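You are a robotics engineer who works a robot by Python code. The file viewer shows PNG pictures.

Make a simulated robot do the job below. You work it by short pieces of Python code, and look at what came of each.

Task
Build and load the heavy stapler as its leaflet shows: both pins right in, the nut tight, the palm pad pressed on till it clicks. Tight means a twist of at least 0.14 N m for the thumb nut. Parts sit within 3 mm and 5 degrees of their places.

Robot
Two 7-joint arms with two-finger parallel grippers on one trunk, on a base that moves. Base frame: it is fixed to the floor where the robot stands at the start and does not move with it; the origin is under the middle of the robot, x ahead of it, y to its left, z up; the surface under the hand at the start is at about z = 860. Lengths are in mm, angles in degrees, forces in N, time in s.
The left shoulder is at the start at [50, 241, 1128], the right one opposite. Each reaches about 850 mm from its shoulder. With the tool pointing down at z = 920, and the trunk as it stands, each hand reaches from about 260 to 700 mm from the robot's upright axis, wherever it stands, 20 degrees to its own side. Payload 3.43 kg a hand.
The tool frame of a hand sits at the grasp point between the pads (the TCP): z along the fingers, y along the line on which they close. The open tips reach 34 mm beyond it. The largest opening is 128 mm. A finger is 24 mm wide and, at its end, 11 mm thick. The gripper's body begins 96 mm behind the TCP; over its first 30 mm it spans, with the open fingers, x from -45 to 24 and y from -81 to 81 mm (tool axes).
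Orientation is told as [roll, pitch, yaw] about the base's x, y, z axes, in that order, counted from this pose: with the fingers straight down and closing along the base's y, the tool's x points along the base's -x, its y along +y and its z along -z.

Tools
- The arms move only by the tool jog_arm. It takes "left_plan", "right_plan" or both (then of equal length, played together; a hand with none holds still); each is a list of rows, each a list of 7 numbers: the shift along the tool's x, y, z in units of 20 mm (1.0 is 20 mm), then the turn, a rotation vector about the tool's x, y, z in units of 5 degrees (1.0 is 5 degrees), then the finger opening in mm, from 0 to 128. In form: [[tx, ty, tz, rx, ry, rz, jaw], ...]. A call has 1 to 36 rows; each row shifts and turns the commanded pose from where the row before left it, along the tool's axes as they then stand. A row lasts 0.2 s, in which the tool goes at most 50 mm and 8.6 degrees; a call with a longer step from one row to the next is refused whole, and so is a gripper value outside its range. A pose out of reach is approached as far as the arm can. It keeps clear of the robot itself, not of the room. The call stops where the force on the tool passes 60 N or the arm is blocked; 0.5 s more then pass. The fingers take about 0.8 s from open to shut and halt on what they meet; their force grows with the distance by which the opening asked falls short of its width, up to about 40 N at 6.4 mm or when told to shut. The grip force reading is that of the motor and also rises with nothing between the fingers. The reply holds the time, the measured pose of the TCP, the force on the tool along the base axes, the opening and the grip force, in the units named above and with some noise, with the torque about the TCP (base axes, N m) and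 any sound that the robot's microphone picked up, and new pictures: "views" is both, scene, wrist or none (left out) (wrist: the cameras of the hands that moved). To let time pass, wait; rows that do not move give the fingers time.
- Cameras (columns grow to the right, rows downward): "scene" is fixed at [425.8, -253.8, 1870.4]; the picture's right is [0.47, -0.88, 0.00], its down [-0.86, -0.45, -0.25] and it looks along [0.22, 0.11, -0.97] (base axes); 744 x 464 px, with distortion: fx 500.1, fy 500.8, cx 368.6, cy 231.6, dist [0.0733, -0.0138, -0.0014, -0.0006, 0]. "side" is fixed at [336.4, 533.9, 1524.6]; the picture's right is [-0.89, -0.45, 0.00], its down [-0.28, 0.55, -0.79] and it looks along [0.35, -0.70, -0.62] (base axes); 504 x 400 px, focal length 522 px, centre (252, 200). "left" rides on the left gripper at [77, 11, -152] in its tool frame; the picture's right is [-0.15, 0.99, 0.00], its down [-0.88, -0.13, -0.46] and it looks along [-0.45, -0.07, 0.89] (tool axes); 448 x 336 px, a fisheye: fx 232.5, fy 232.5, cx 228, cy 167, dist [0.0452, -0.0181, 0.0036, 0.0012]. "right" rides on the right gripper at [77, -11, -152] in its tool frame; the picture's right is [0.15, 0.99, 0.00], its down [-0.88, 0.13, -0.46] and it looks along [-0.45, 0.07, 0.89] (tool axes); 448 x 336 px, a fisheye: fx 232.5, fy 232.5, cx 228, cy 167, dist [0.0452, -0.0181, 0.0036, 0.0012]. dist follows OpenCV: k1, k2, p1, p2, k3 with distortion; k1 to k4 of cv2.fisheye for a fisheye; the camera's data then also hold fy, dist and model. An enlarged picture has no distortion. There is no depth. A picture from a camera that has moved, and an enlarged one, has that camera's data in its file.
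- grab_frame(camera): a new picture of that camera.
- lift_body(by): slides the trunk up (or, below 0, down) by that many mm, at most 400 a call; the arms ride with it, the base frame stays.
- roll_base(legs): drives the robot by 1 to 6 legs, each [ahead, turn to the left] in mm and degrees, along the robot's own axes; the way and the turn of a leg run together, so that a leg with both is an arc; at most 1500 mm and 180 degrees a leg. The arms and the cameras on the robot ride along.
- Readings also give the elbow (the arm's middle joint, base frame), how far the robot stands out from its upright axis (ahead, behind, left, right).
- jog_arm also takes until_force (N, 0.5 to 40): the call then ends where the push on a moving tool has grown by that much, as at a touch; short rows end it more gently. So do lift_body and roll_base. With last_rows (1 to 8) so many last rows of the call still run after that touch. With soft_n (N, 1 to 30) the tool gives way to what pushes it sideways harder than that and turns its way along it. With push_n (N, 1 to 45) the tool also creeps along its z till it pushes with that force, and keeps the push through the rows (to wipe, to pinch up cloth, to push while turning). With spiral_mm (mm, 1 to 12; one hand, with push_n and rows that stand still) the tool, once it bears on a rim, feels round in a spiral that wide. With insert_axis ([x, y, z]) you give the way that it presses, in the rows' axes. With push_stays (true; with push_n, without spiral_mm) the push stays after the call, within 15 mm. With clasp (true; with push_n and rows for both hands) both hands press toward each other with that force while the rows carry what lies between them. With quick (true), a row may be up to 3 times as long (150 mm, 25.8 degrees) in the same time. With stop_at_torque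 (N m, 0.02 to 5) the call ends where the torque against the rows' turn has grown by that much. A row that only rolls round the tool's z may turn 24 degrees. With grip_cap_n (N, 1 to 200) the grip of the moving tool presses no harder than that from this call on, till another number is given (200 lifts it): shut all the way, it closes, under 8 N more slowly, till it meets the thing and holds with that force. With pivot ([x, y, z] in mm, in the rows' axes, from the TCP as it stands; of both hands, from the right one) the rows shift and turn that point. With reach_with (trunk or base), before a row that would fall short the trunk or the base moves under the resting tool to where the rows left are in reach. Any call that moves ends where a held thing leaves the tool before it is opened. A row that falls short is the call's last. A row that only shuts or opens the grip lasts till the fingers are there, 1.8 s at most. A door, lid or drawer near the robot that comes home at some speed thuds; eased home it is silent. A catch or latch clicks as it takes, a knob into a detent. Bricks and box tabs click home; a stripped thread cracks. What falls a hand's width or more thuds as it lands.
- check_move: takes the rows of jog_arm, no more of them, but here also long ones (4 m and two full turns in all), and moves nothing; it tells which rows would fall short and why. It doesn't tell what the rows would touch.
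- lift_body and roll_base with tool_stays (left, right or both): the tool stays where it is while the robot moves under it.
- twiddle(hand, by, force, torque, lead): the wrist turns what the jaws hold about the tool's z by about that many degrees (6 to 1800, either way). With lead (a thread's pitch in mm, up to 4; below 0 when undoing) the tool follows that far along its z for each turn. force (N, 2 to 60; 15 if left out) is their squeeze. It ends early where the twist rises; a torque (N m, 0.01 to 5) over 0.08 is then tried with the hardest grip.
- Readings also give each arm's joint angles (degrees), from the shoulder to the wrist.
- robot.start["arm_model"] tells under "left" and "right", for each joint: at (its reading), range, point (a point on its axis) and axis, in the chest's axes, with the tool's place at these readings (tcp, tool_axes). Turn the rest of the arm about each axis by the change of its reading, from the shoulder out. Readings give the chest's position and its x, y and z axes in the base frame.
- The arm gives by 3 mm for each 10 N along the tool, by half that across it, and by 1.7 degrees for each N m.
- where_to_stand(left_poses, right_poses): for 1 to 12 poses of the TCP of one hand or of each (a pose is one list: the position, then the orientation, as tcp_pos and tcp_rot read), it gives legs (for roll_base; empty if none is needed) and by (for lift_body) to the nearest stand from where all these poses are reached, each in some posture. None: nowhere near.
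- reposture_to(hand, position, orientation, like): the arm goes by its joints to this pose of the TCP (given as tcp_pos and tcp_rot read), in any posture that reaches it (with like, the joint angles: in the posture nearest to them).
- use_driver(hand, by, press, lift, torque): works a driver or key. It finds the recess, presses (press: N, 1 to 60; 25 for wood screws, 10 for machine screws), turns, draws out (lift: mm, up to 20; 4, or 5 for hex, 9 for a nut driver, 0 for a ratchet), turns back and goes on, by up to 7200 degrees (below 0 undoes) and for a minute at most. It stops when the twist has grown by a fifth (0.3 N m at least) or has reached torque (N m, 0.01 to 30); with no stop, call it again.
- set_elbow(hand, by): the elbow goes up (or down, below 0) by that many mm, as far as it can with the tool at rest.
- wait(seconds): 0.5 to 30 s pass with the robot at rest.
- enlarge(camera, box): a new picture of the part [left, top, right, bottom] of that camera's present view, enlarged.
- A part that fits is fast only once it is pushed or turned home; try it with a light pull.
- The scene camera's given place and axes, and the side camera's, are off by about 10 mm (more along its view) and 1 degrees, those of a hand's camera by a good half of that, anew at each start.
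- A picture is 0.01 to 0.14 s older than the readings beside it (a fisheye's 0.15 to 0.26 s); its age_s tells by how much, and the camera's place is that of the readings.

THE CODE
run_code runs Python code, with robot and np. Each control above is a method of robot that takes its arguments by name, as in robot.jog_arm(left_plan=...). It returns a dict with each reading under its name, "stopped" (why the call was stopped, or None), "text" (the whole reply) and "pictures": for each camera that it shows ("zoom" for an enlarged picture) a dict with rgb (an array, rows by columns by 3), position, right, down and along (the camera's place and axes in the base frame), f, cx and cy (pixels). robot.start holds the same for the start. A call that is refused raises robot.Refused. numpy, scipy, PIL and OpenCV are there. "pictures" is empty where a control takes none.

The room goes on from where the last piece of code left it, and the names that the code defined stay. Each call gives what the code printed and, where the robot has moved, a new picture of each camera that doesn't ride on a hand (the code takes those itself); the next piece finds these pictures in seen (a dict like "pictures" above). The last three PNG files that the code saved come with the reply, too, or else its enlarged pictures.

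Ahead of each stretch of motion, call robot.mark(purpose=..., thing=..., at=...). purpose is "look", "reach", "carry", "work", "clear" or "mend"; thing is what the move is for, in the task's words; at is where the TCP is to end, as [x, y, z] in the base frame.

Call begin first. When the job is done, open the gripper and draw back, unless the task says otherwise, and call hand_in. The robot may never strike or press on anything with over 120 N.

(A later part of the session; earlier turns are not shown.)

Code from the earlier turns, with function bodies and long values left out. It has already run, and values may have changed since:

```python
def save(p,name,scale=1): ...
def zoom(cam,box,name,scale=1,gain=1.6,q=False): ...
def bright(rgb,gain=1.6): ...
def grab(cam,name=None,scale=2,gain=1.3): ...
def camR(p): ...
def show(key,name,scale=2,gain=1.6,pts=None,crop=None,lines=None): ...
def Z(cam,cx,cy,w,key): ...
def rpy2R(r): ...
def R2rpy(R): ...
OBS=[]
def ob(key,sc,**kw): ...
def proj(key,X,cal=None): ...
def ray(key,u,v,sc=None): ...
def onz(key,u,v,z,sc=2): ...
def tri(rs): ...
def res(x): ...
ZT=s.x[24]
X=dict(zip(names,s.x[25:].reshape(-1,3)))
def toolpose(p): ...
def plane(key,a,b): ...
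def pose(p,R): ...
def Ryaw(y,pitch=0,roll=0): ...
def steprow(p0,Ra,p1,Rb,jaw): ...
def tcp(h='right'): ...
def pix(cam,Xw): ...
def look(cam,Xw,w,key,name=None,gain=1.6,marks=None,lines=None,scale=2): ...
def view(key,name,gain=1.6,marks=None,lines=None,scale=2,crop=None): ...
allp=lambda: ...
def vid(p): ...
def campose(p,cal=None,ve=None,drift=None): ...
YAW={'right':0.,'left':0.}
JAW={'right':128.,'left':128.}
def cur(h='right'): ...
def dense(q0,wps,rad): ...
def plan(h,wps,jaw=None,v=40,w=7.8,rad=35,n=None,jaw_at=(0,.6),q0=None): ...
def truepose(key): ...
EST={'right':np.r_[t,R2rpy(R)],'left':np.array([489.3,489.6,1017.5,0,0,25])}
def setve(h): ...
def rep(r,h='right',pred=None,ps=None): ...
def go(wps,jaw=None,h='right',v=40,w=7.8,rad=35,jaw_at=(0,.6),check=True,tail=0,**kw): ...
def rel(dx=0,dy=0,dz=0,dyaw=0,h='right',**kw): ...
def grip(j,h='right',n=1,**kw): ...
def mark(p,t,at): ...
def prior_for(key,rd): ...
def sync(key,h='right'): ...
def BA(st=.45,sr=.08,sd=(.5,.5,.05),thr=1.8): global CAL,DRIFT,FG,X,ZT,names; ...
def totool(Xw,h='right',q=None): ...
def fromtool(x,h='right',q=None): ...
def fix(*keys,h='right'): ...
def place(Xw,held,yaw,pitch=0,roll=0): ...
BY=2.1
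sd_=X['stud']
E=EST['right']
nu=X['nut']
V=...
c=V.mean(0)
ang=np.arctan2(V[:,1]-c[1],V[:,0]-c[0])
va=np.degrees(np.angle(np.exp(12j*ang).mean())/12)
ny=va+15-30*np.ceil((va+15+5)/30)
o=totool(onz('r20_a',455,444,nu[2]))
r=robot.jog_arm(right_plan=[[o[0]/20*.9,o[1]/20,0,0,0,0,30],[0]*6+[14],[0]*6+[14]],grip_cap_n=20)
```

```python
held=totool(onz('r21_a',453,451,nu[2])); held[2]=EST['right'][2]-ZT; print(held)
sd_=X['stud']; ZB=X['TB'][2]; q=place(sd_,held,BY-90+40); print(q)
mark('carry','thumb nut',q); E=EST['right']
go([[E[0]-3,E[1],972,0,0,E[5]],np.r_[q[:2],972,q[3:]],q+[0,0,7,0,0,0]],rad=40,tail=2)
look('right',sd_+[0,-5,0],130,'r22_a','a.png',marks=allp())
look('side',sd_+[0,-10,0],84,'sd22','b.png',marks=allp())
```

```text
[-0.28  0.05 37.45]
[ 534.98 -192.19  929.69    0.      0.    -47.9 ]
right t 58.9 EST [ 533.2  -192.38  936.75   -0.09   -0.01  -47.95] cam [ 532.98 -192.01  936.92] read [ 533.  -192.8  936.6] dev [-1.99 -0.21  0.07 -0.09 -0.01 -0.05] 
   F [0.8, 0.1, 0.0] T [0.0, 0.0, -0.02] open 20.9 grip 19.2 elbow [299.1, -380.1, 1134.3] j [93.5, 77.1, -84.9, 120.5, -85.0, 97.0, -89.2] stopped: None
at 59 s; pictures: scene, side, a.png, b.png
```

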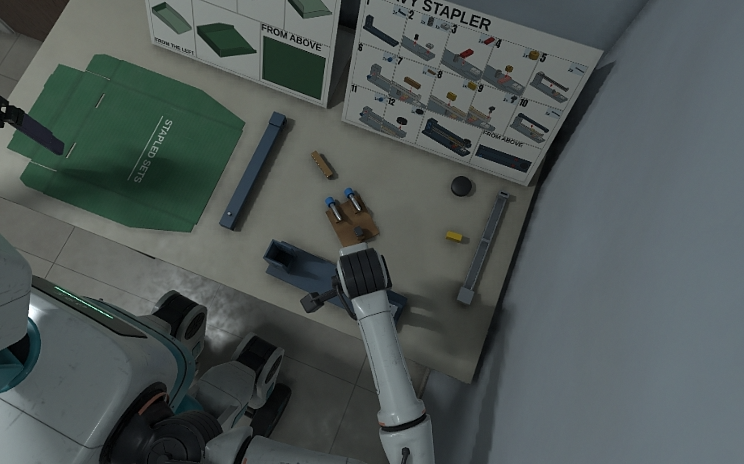

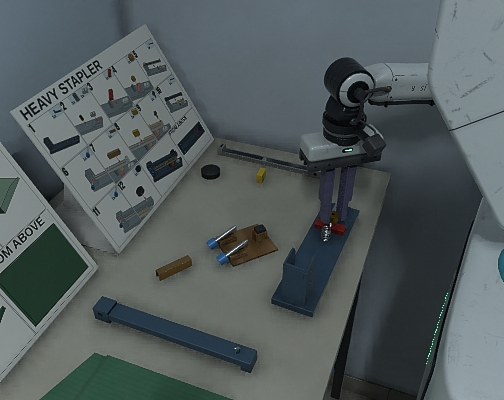

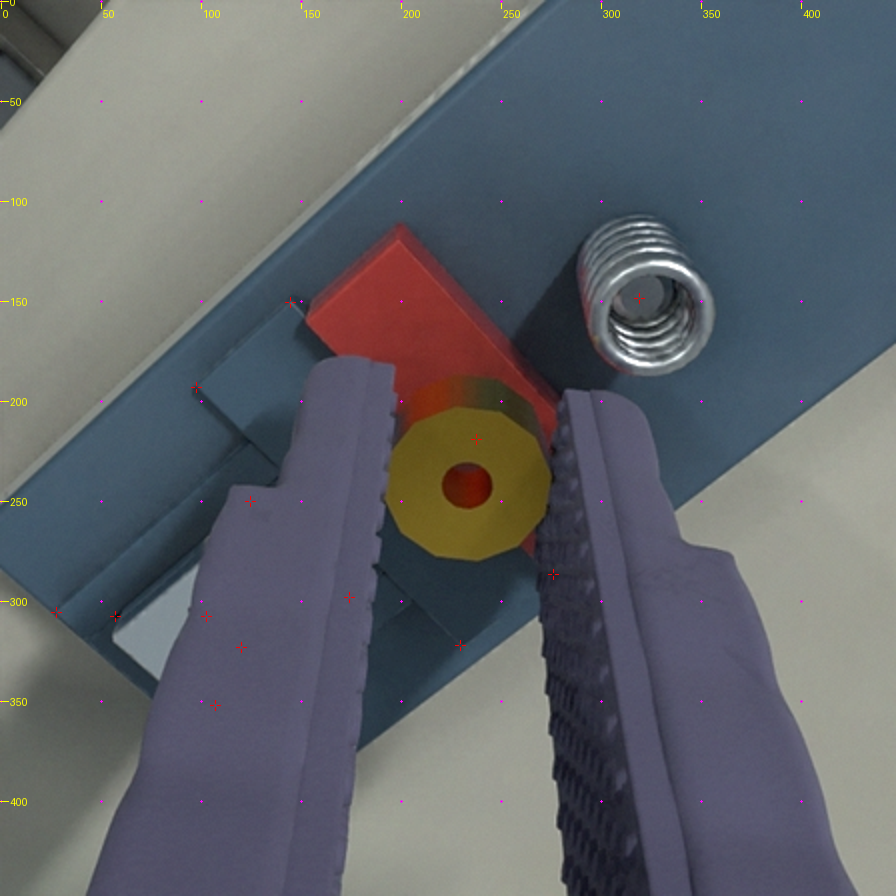

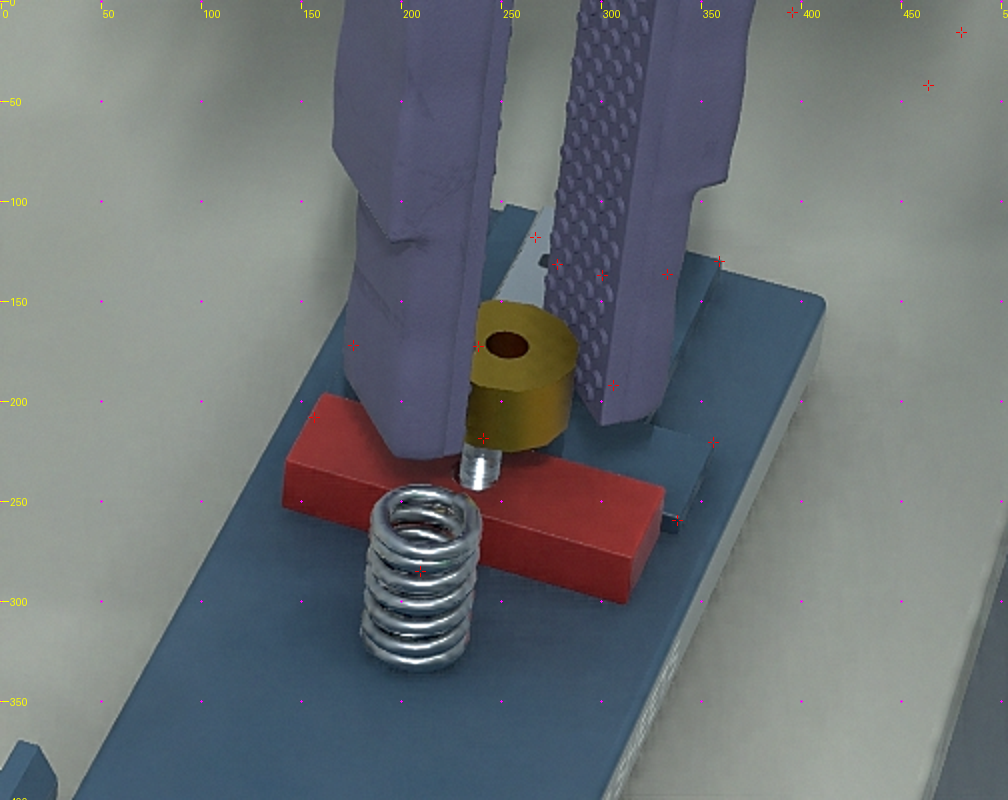

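```python
ob('r22_a',2,post=(641,296),L4=(293,300),L3=(196,390),F1=(56,612),L2=(461,646)); fix('r22_a')
m=tri([ray('r22_a',467,485,2),ray('sd22',507,345,2)]); print(m,totool(m),sd_)
E=EST['right'].copy(); d=sd_-m
r=go([E+[d[0],d[1],-3,0,0,0],E+[d[0],d[1],-15,0,0,0]],v=3,rad=1.5,until_force=4)
look('right',sd_+[0,-5,0],130,'r23_a','a.png',marks=allp())
look('side',sd_+[0,-10,0],84,'sd23','b.png',marks=allp())
```

```text
fix [ 0.02 -0.19 -0.15  0.01  0.   -0.  ] res 1.3972481886400203
EST [ 533.21 -192.57  936.6    -0.08    0.    -47.95]
[ 533.25 -192.65  911.46] [-0.08  0.01 25.13] [ 535.21 -192.36  892.24]
right t 60.7 EST [ 535.74 -192.42  928.05   -0.22    0.08  -48.01] cam [ 536.08 -191.94  928.09] read [ 535.4 -192.9  928. ] dev None 
   F [-1.1, 0.0, -0.6] T [-0.01, 0.06, 0.0] open 20.9 grip 19.3 elbow [302.1, -380.2, 1134.9] j [92.4, 76.7, -85.3, 120.1, -85.9, 96.0, -89.3] stopped: stopped in row 6 (right hand): the force on the tool changed by as much as was asked; the commanded pose now lies on the row's line, as far along as the tool got
   > stopped in row 6 (right hand): the force on the tool changed by as much as was asked; the commanded pose now lies on the row's line, as far along as the tool got
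at 61 s; pictures: scene, side, a.png, b.png
```

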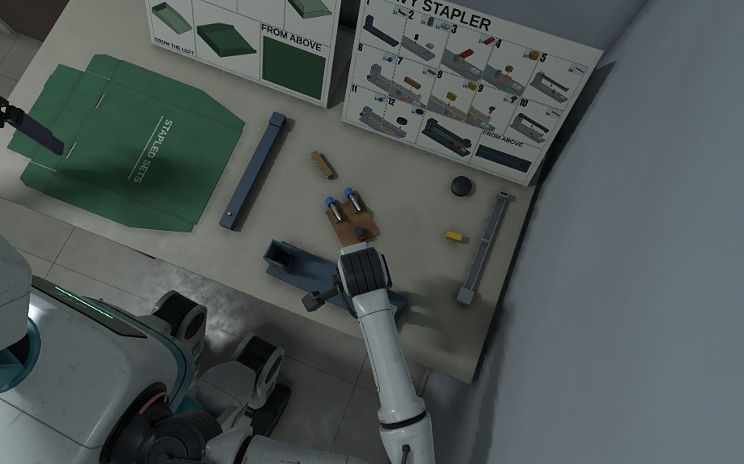

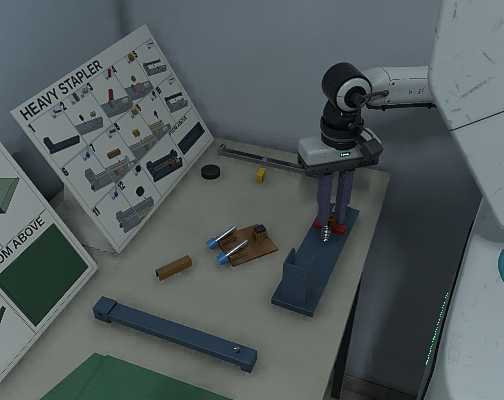

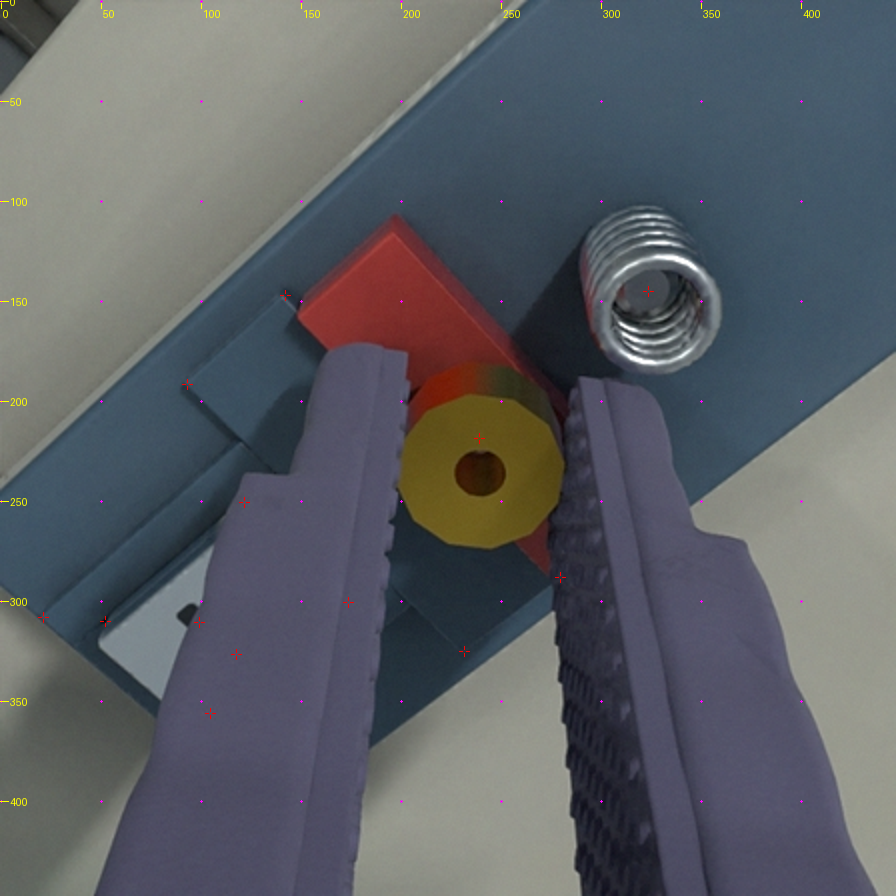

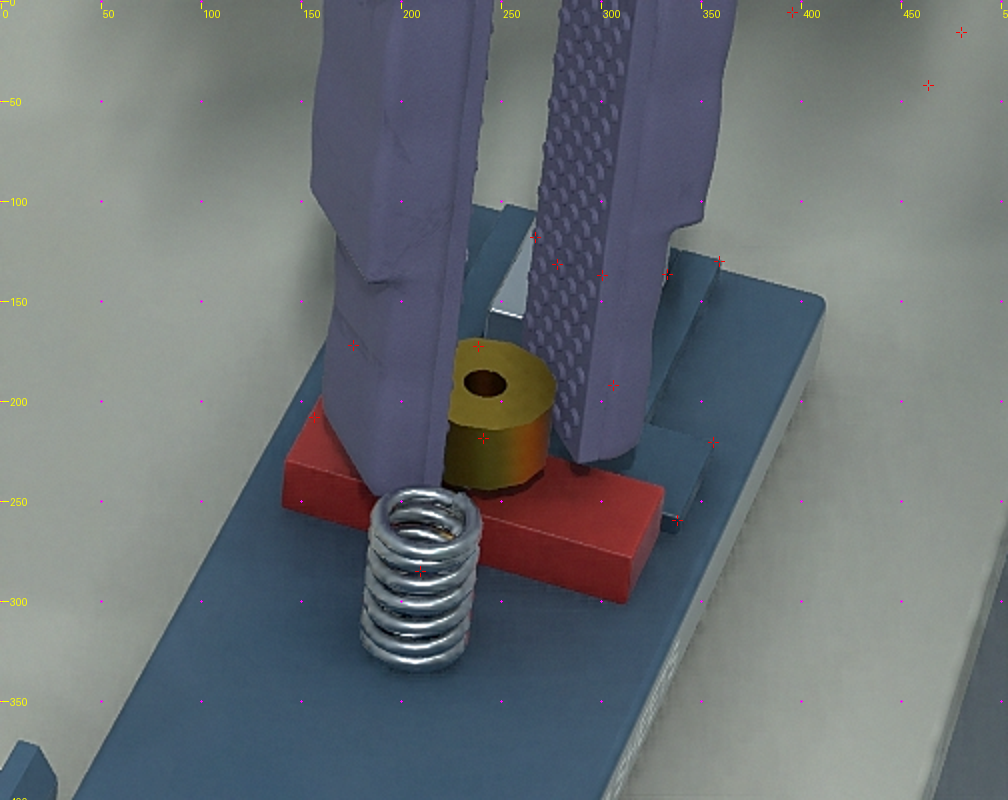

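```python
m=tri([ray('r23_a',480,473,2),ray('sd23',485,383,2)]); print(m)
mark('work','thumb nut',[sd_[0],sd_[1],923])
r=robot.jog_arm(right_plan=[[0]*6+[14]]*2+[[0,0,0,0,0,16/5,14]]*5+[[0]*6+[14]]*2,push_n=3,stop_at_torque=.15); YAW['right']-=80; rep(r)
look('right',sd_+[0,-5,0],130,'r24_a','a.png',marks=allp())
look('side',sd_+[0,-10,0],84,'sd24','b.png',marks=allp())
```

```text
[ 535.82 -192.51  902.96]
right t 62.6 EST [ 534.87 -191.22  924.63   -0.04   -0.13 -128.16] cam [ 535.34 -189.84  924.67] read [ 534.4 -192.6  924.6] dev None 
   F [-2.1, -0.6, 2.9] T [-0.05, 0.13, 0.05] open 20.9 grip 19.9 elbow [302.3, -379.4, 1129.6] j [89.2, 76.8, -82.4, 120.3, -86.7, 96.1, -9.2] stopped: None
at 63 s; pictures: scene, side, a.png, b.png
```

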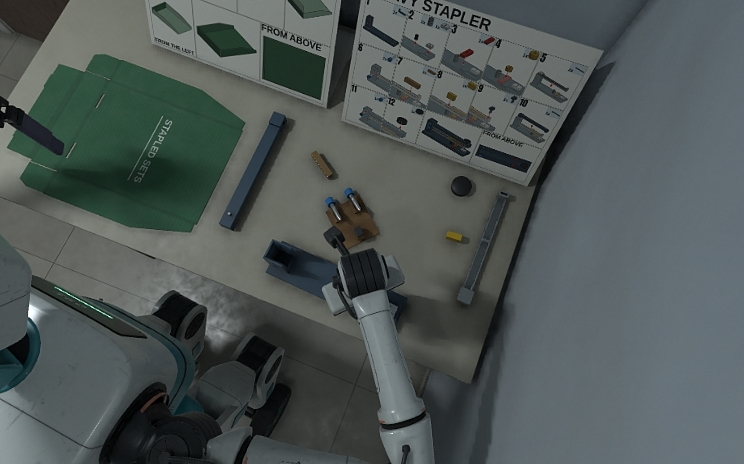

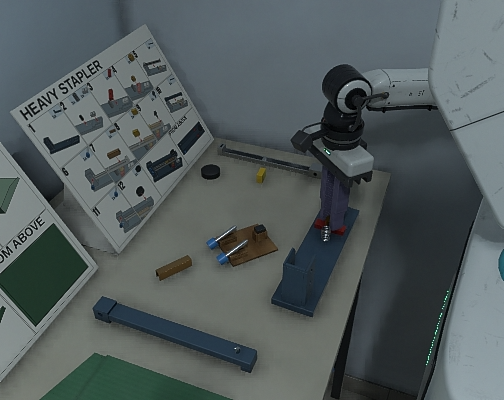

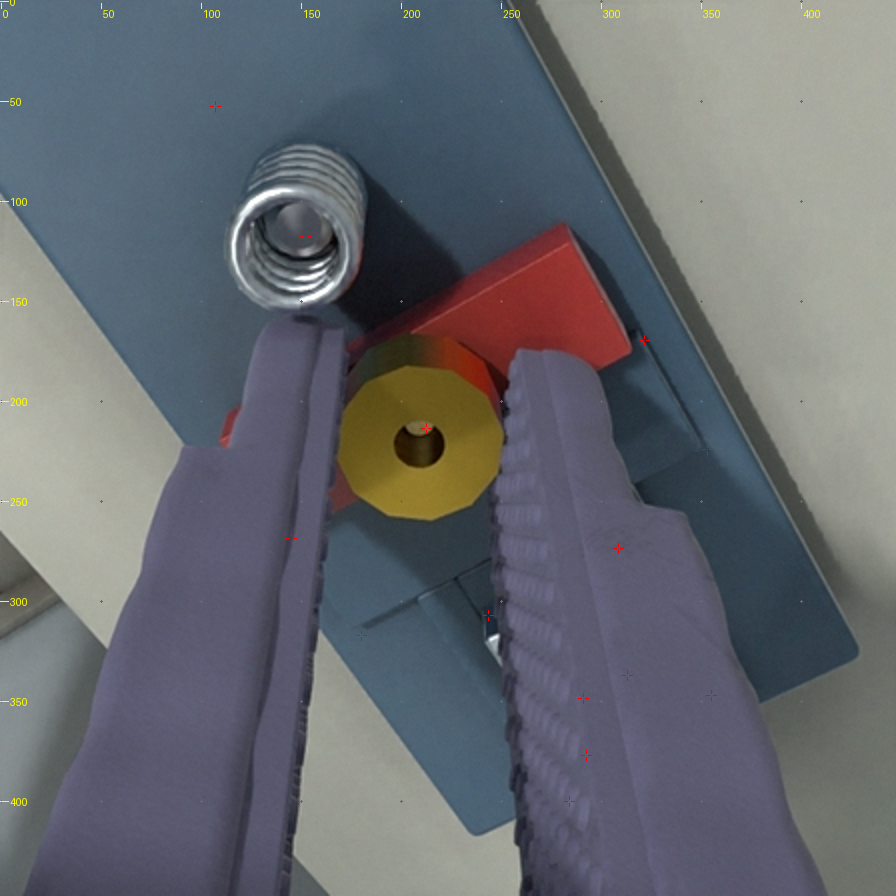

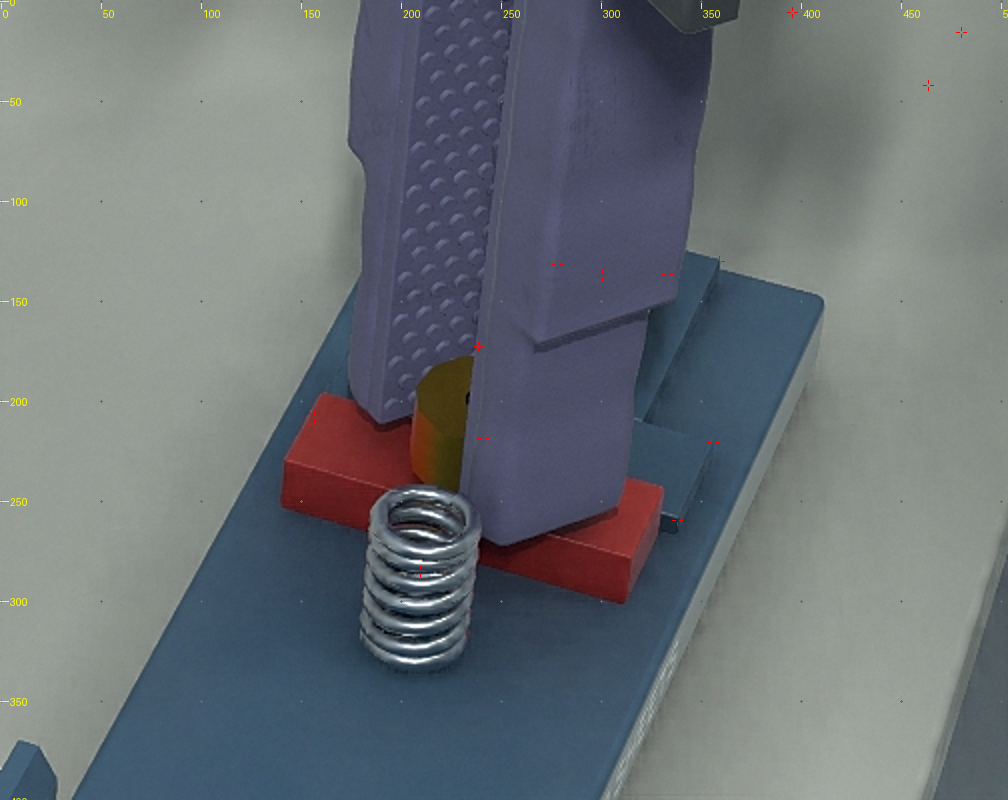

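```python
ob('r24_a',2,post=(299,229),L1=(637,332),L2=(701,447),L3=(354,628)); fix('r24_a')
OBS[:]=[o for o in OBS if o[0]!='r24_a']
def brief(r,h='right'): print(r['clock'],r[h+'_tcp_pos'],r[h+'_tcp_rot'],'F',r[h+'_wrist_force'],'T',r[h+'_torque'],r[h+'_opening'],r[h+'_finger_force'],r['stopped'],[l for l in r['text'].split('\n') if 'sound' in l or 'click' in l or 'crack' in l])
def back(a=80,shift=None):
    rows=[[0]*6+[29]]
    if shift is not None: rows+=[list(np.array(shift)/20)+[0,0,-8/5,29]]; a-=8
    rows+=[[0,0,0,0,0,-a/20,29]]*4+[[0]*6+[14]]
    return robot.jog_arm(right_plan=rows)
o=totool([sd_[0]+.2,sd_[1],EST['right'][2]-.5]); print(o)
for i in range(3):
    r=back(80,o*[.5,.5,0] if i==0 else None); brief(r)
    r=robot.jog_arm(right_plan=[[0,0,0,0,0,4,14]]*4,stop_at_torque=.08); brief(r)
    if r['stopped']: break
YAW['right']=r['right_tcp_rot'][2]; rep(r)
look('right',sd_+[0,-5,0],130,'r25_a','a.png',marks=allp())
look('side',sd_+[0,-10,0],84,'sd25','b.png',marks=allp())
```

```text
fix [ 0.38 -1.17  0.26 -0.02  0.    0.03] res 1.5474435760831398
EST [ 535.25 -192.39  924.89   -0.03   -0.15 -128.13]
[0.13 0.11 0.5 ]
66.0 [535.0, -192.1, 924.1] [-0.2, 0.0, -48.0] F [-3.2, -2.1, 0.6] T [-0.04, -0.01, -0.01] 20.8 18.4 None []
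67.2 [534.8, -192.5, 923.8] [-0.3, -0.3, -128.1] F [-3.9, -0.9, 0.3] T [-0.09, 0.18, -0.01] 19.7 19.2 None []
70.8 [535.0, -192.1, 924.2] [-0.2, -0.2, -48.0] F [-3.7, -3.7, -0.4] T [-0.1, 0.08, 0.03] 20.6 18.2 None []
72.2 [536.2, -191.2, 923.3] [0.1, -0.3, -128.3] F [-2.0, -1.6, -0.3] T [0.0, 0.05, 0.01] 19.7 19.1 None []
75.2 [535.1, -193.1, 923.7] [0.0, 0.1, -48.1] F [-1.8, -2.6, 0.6] T [-0.01, -0.01, 0.01] 20.5 17.9 None []
76.7 [535.8, -191.0, 924.5] [0.0, -0.1, -128.1] F [-2.3, -1.4, 0.2] T [-0.03, 0.01, 0.03] 19.8 19.0 None []
right t 76.7 EST [ 535.95 -190.46  924.68    0.     -0.15 -128.1 ] cam [ 536.1  -189.91  924.87] read [ 535.8 -191.   924.5] dev None 
   F [-2.3, -1.4, 0.2] T [-0.03, 0.01, 0.03] open 19.8 grip 19.0 elbow [304.0, -381.1, 1125.3] j [84.0, 76.4, -77.3, 120.4, -87.8, 96.9, -8.9] stopped: None
at 77 s; pictures: scene, side, a.png, b.png
```

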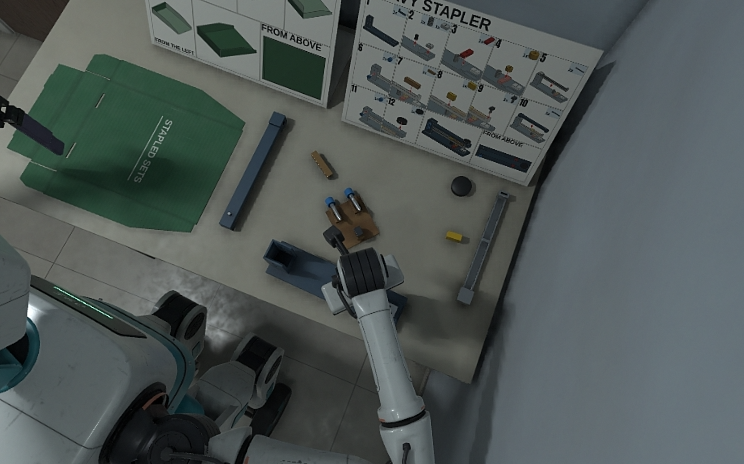

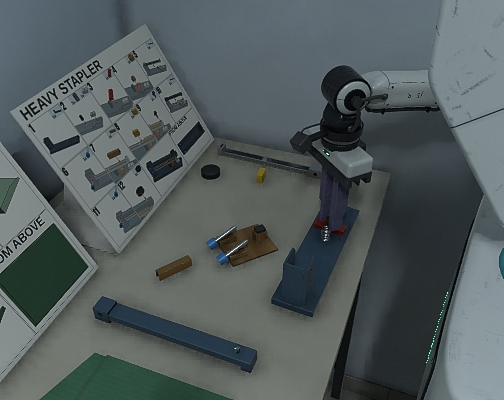

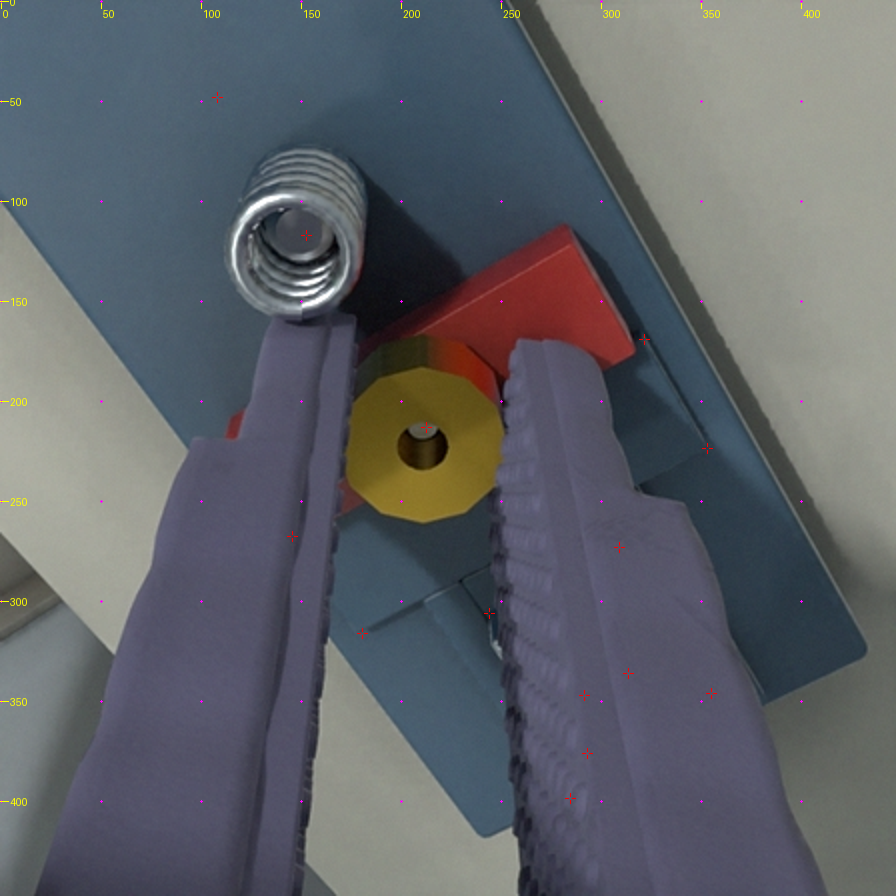

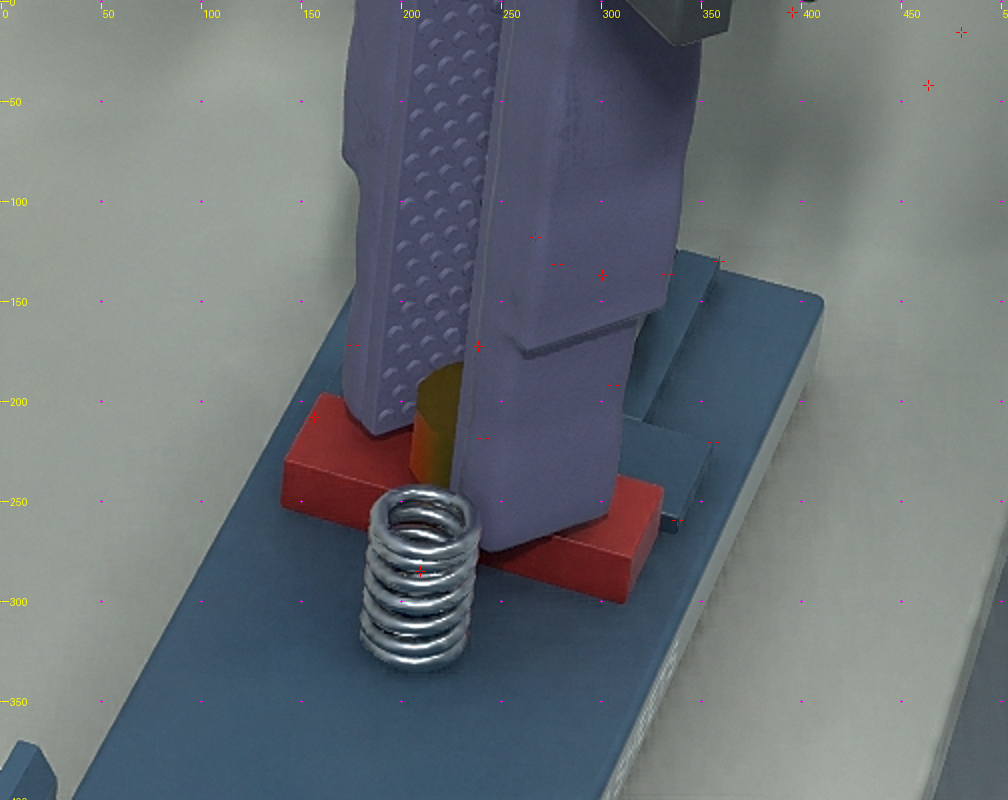

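```python
o=np.array([-.9,-.9,0])@rpy2R(EST['right'][3:])
for i in range(3):
    r=back(80,o if i==0 else None); brief(r)
    r=robot.jog_arm(right_plan=[[0,0,0,0,0,2,14]]*8,stop_at_torque=.08); brief(r)
    if r['stopped']: break
YAW['right']=r['right_tcp_rot'][2]; rep(r)
look('right',sd_+[0,-5,0],130,'r26_a','a.png',marks=allp())
look('side',sd_+[0,-10,0],84,'sd26','b.png',marks=allp())
```

```text
79.7 [535.1, -191.9, 925.1] [0.3, -0.4, -47.8] F [1.1, -0.2, 0.5] T [0.02, -0.03, 0.0] 20.6 18.6 None []
81.7 [535.1, -191.6, 924.8] [0.0, -0.3, -127.9] F [-2.1, 0.6, 0.0] T [-0.02, 0.04, -0.01] 20.5 18.2 None []
84.3 [535.4, -192.2, 925.1] [0.3, -0.1, -48.1] F [0.1, -0.4, 0.0] T [-0.04, -0.05, -0.01] 21.0 18.8 None []
86.4 [534.7, -193.1, 925.2] [-0.1, 0.0, -128.3] F [-2.6, -1.1, 0.0] T [-0.06, 0.06, 0.04] 20.9 18.1 None []
89.1 [535.0, -192.5, 923.6] [0.3, -0.1, -47.9] F [3.3, 1.7, -0.1] T [-0.01, 0.01, 0.03] 20.7 19.1 None []
91.1 [535.1, -191.8, 922.7] [-0.1, -0.3, -128.2] F [-2.9, -1.2, -0.3] T [0.0, 0.02, 0.03] 20.7 18.9 None []
right t 91.1 EST [ 534.73 -192.18  923.01   -0.07   -0.31 -128.17] cam [ 534.37 -192.57  923.32] read [ 535.1 -191.8  922.7] dev None 
   F [-2.9, -1.2, -0.3] T [0.0, 0.02, 0.03] open 20.7 grip 18.9 elbow [302.2, -381.2, 1126.6] j [86.1, 76.8, -79.7, 120.5, -87.5, 96.4, -8.9] stopped: None
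at 91 s; pictures: scene, side, a.png, b.png
```

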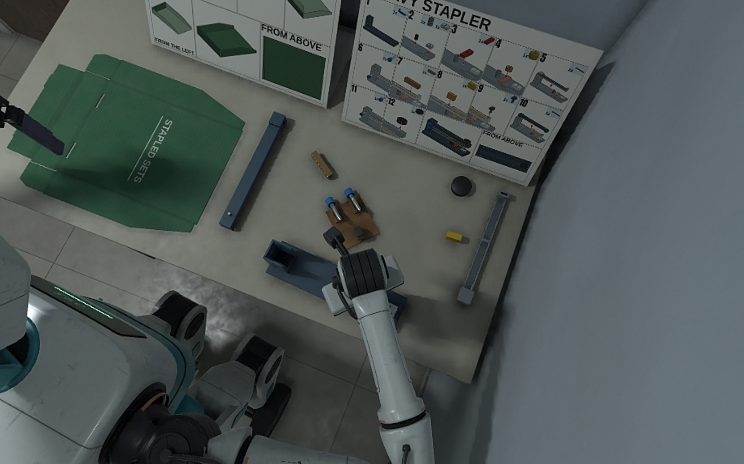

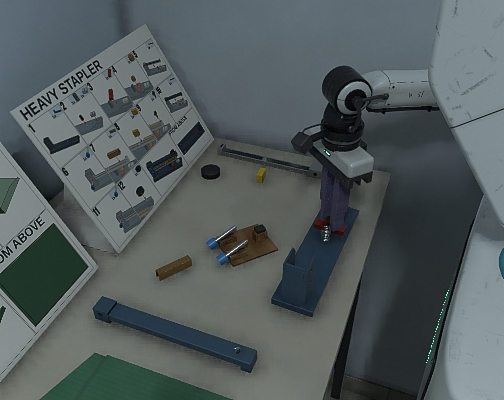

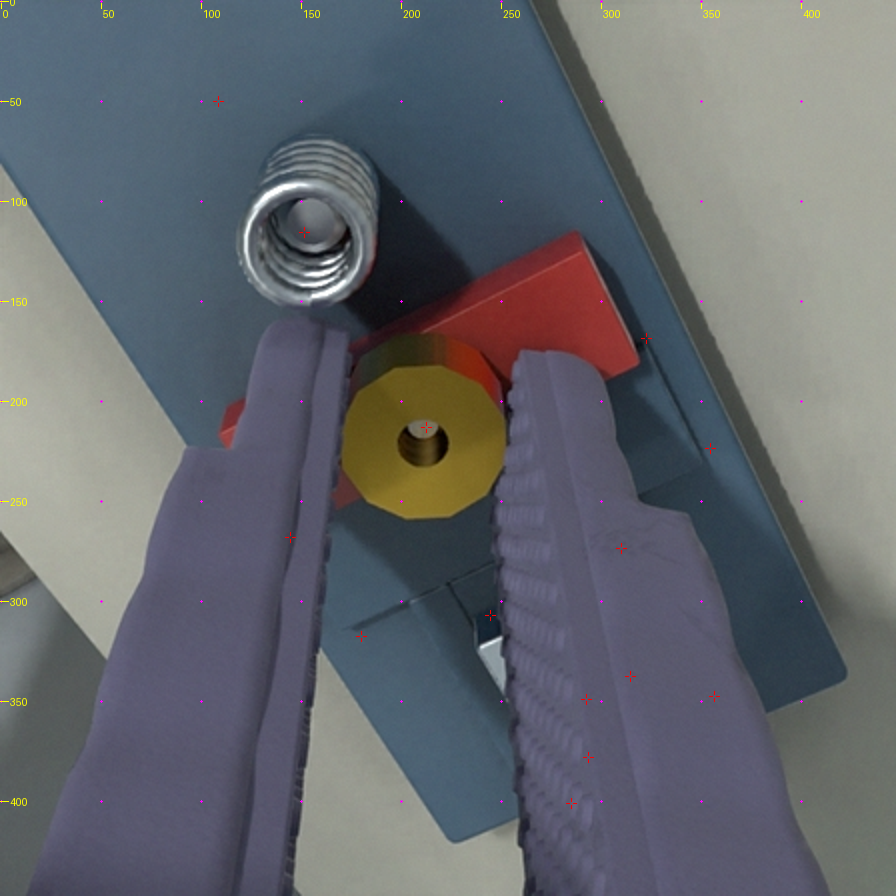

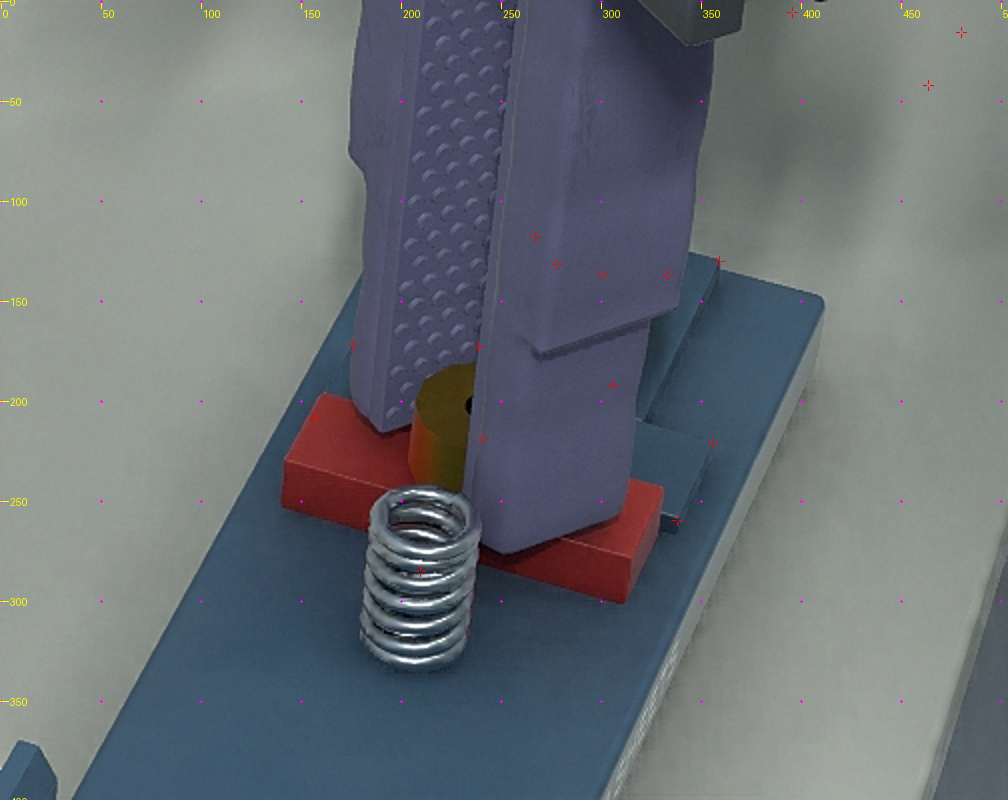

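```python
for i in range(4):
    r=back(80); brief(r)
    r=robot.jog_arm(right_plan=[[0,0,0,0,0,2,14]]*8,stop_at_torque=.08); brief(r)
    if r['stopped'] or r['right_torque'][2]>.07: break
YAW['right']=r['right_tcp_rot'][2]; rep(r)
look('right',sd_+[0,-5,0],130,'r27_a','a.png',marks=allp())
look('side',sd_+[0,-10,0],84,'sd27','b.png',marks=allp()+[[sd_[0]+.2,sd_[1],ZB+22]])
```

```text
93.8 [534.0, -193.0, 923.0] [0.2, 0.0, -47.9] F [0.5, 0.7, 0.4] T [0.02, 0.02, -0.02] 20.6 18.7 None []
96.2 [534.5, -192.9, 924.2] [0.2, 0.0, -128.0] F [-0.8, 0.9, -2.1] T [-0.01, -0.02, 0.0] 20.6 18.0 None []
99.9 [535.5, -193.1, 926.5] [0.0, -0.1, -48.0] F [-0.3, 0.4, 1.9] T [-0.03, 0.05, 0.01] 19.5 19.7 None []
101.9 [535.3, -193.2, 926.2] [-0.2, -0.1, -128.2] F [-3.4, 0.5, 2.5] T [0.01, 0.0, 0.03] 19.5 19.6 None []
105.0 [534.1, -192.8, 923.5] [-0.2, -0.2, -48.0] F [-0.2, -0.5, -0.1] T [0.0, -0.01, 0.04] 20.5 17.5 None []
107.5 [534.5, -193.0, 923.4] [0.1, 0.1, -128.2] F [-1.3, 3.5, -1.4] T [0.01, 0.0, 0.01] 19.8 18.4 None []
110.3 [534.8, -192.5, 924.5] [0.0, 0.1, -47.8] F [-1.9, -2.2, 0.1] T [0.01, 0.03, 0.02] 20.8 18.9 None []
112.3 [534.3, -193.5, 923.6] [-0.1, 0.2, -128.1] F [-1.9, -1.1, 1.2] T [-0.02, 0.08, 0.01] 20.4 18.2 None []
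right t 112.3 EST [ 534.24 -192.41  923.65   -0.13    0.19 -128.11] cam [ 534.19 -191.31  923.71] read [ 534.3 -193.5  923.6] dev None 
   F [-1.9, -1.1, 1.2] T [-0.02, 0.08, 0.01] open 20.4 grip 18.2 elbow [300.5, -377.5, 1121.2] j [82.7, 76.9, -75.5, 120.5, -87.6, 97.1, -9.3] stopped: None
at 112 s; pictures: scene, side, a.png, b.png
```

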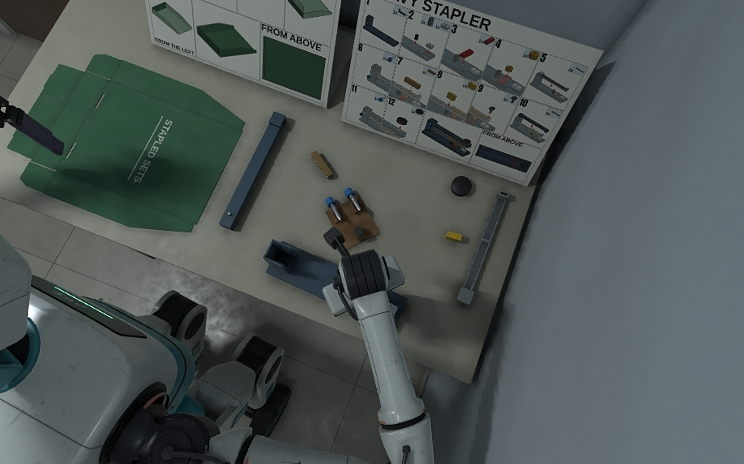

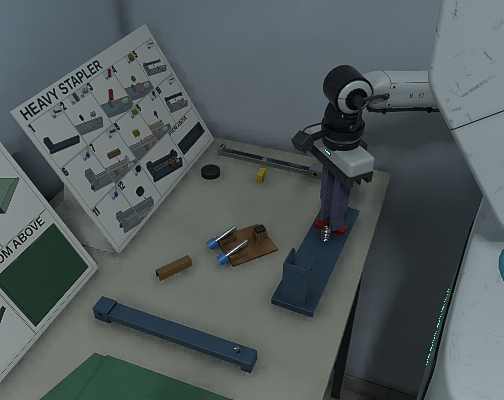

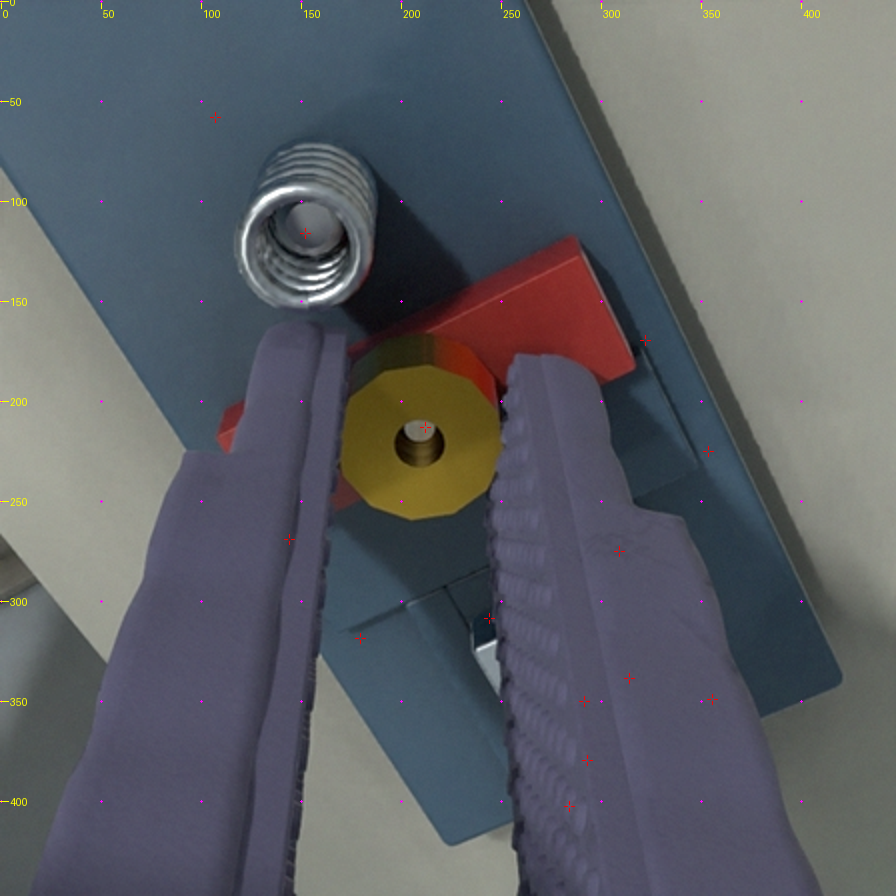

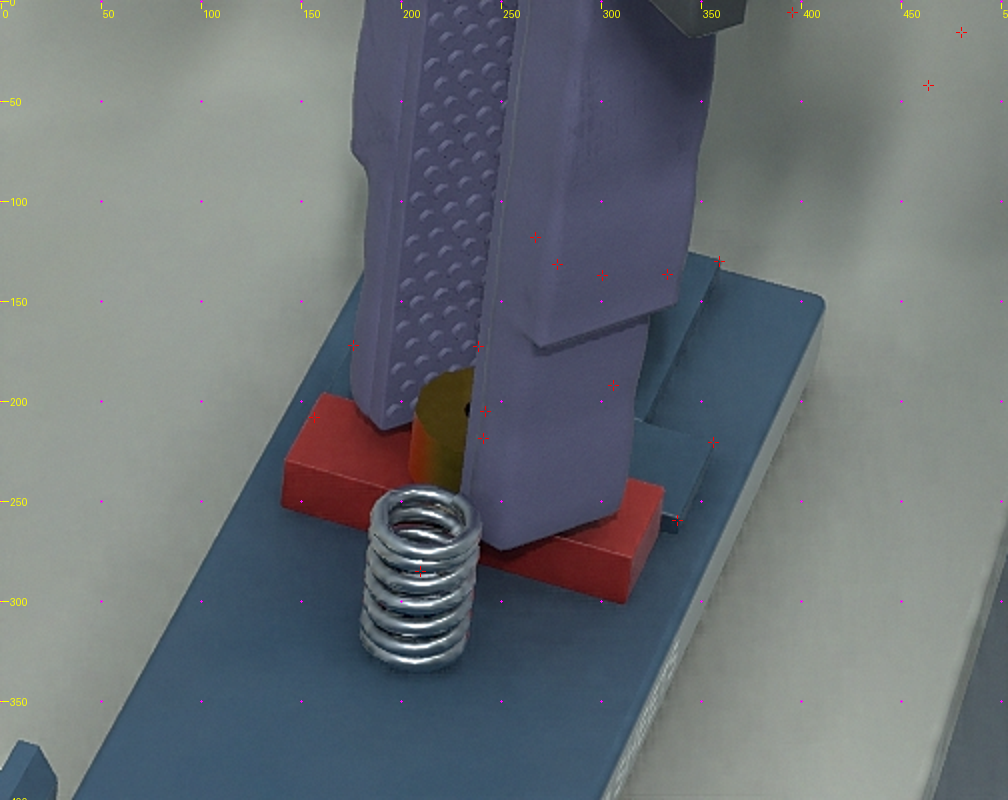

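```python
def back(a=80,shift=None,**kw):
    rows=[[0]*6+[29]]+[[0,0,0,0,0,-a/20,29]]*4+[[0]*6+[13]]
    return robot.jog_arm(right_plan=rows,**kw)
for i in range(3):
    r=back(80,grip_cap_n=35); brief(r)
    r=robot.jog_arm(right_plan=[[0,0,0,0,0,1.6,13]]*10,stop_at_torque=.1); brief(r)
    if r['stopped'] or r['right_torque'][2]>.07: break
JAW['right']=13; YAW['right']=r['right_tcp_rot'][2]; rep(r)
look('right',sd_+[0,-5,0],130,'r28_a','a.png',marks=allp())
look('side',sd_+[0,-10,0],84,'sd28','b.png',marks=allp()+[[sd_[0]+.2,sd_[1],ZB+22]])
```

```text
115.4 [534.9, -193.1, 923.2] [0.1, -0.1, -47.9] F [-0.5, 0.0, 0.2] T [-0.01, -0.01, 0.02] 20.7 32.1 None []
117.8 [534.4, -192.7, 923.8] [0.0, -0.1, -128.2] F [-0.4, -0.5, -0.6] T [-0.05, 0.02, 0.01] 20.7 32.2 None []
120.7 [535.4, -193.4, 923.9] [0.2, -0.1, -48.0] F [-0.4, 0.5, -0.2] T [-0.04, 0.0, -0.02] 20.8 28.7 None []
123.5 [535.1, -193.4, 923.7] [0.0, 0.1, -128.2] F [-0.5, 0.4, -0.7] T [-0.01, -0.01, -0.04] 20.8 29.1 None []
127.0 [534.9, -193.3, 924.7] [0.1, -0.3, -48.0] F [-0.1, 0.1, 2.9] T [-0.04, 0.03, -0.03] 20.5 28.1 None []
128.3 [534.9, -193.5, 924.5] [0.1, -0.1, -71.6] F [-0.2, 0.0, 0.7] T [0.02, -0.04, -0.03] 19.6 30.3 stopped in row 5 (right hand): the torque grew by the amount asked; the commanded pose is now the measured one []
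right t 128.3 EST [ 534.71 -193.11  924.25    0.11   -0.05  -71.64] cam [ 534.52 -192.73  924.01] read [ 534.9 -193.5  924.5] dev None 
   F [-0.2, 0.0, 0.7] T [0.02, -0.04, -0.03] open 19.6 grip 30.3 elbow [301.3, -378.6, 1121.3] j [82.7, 76.9, -75.1, 120.6, -87.6, 97.4, -65.6] stopped: stopped in row 5 (right hand): the torque grew by the amount asked; the commanded pose is now the measured one
   > stopped in row 5 (right hand): the torque grew by the amount asked; the commanded pose is now the measured one
at 128 s; pictures: scene, side, a.png, b.png
```

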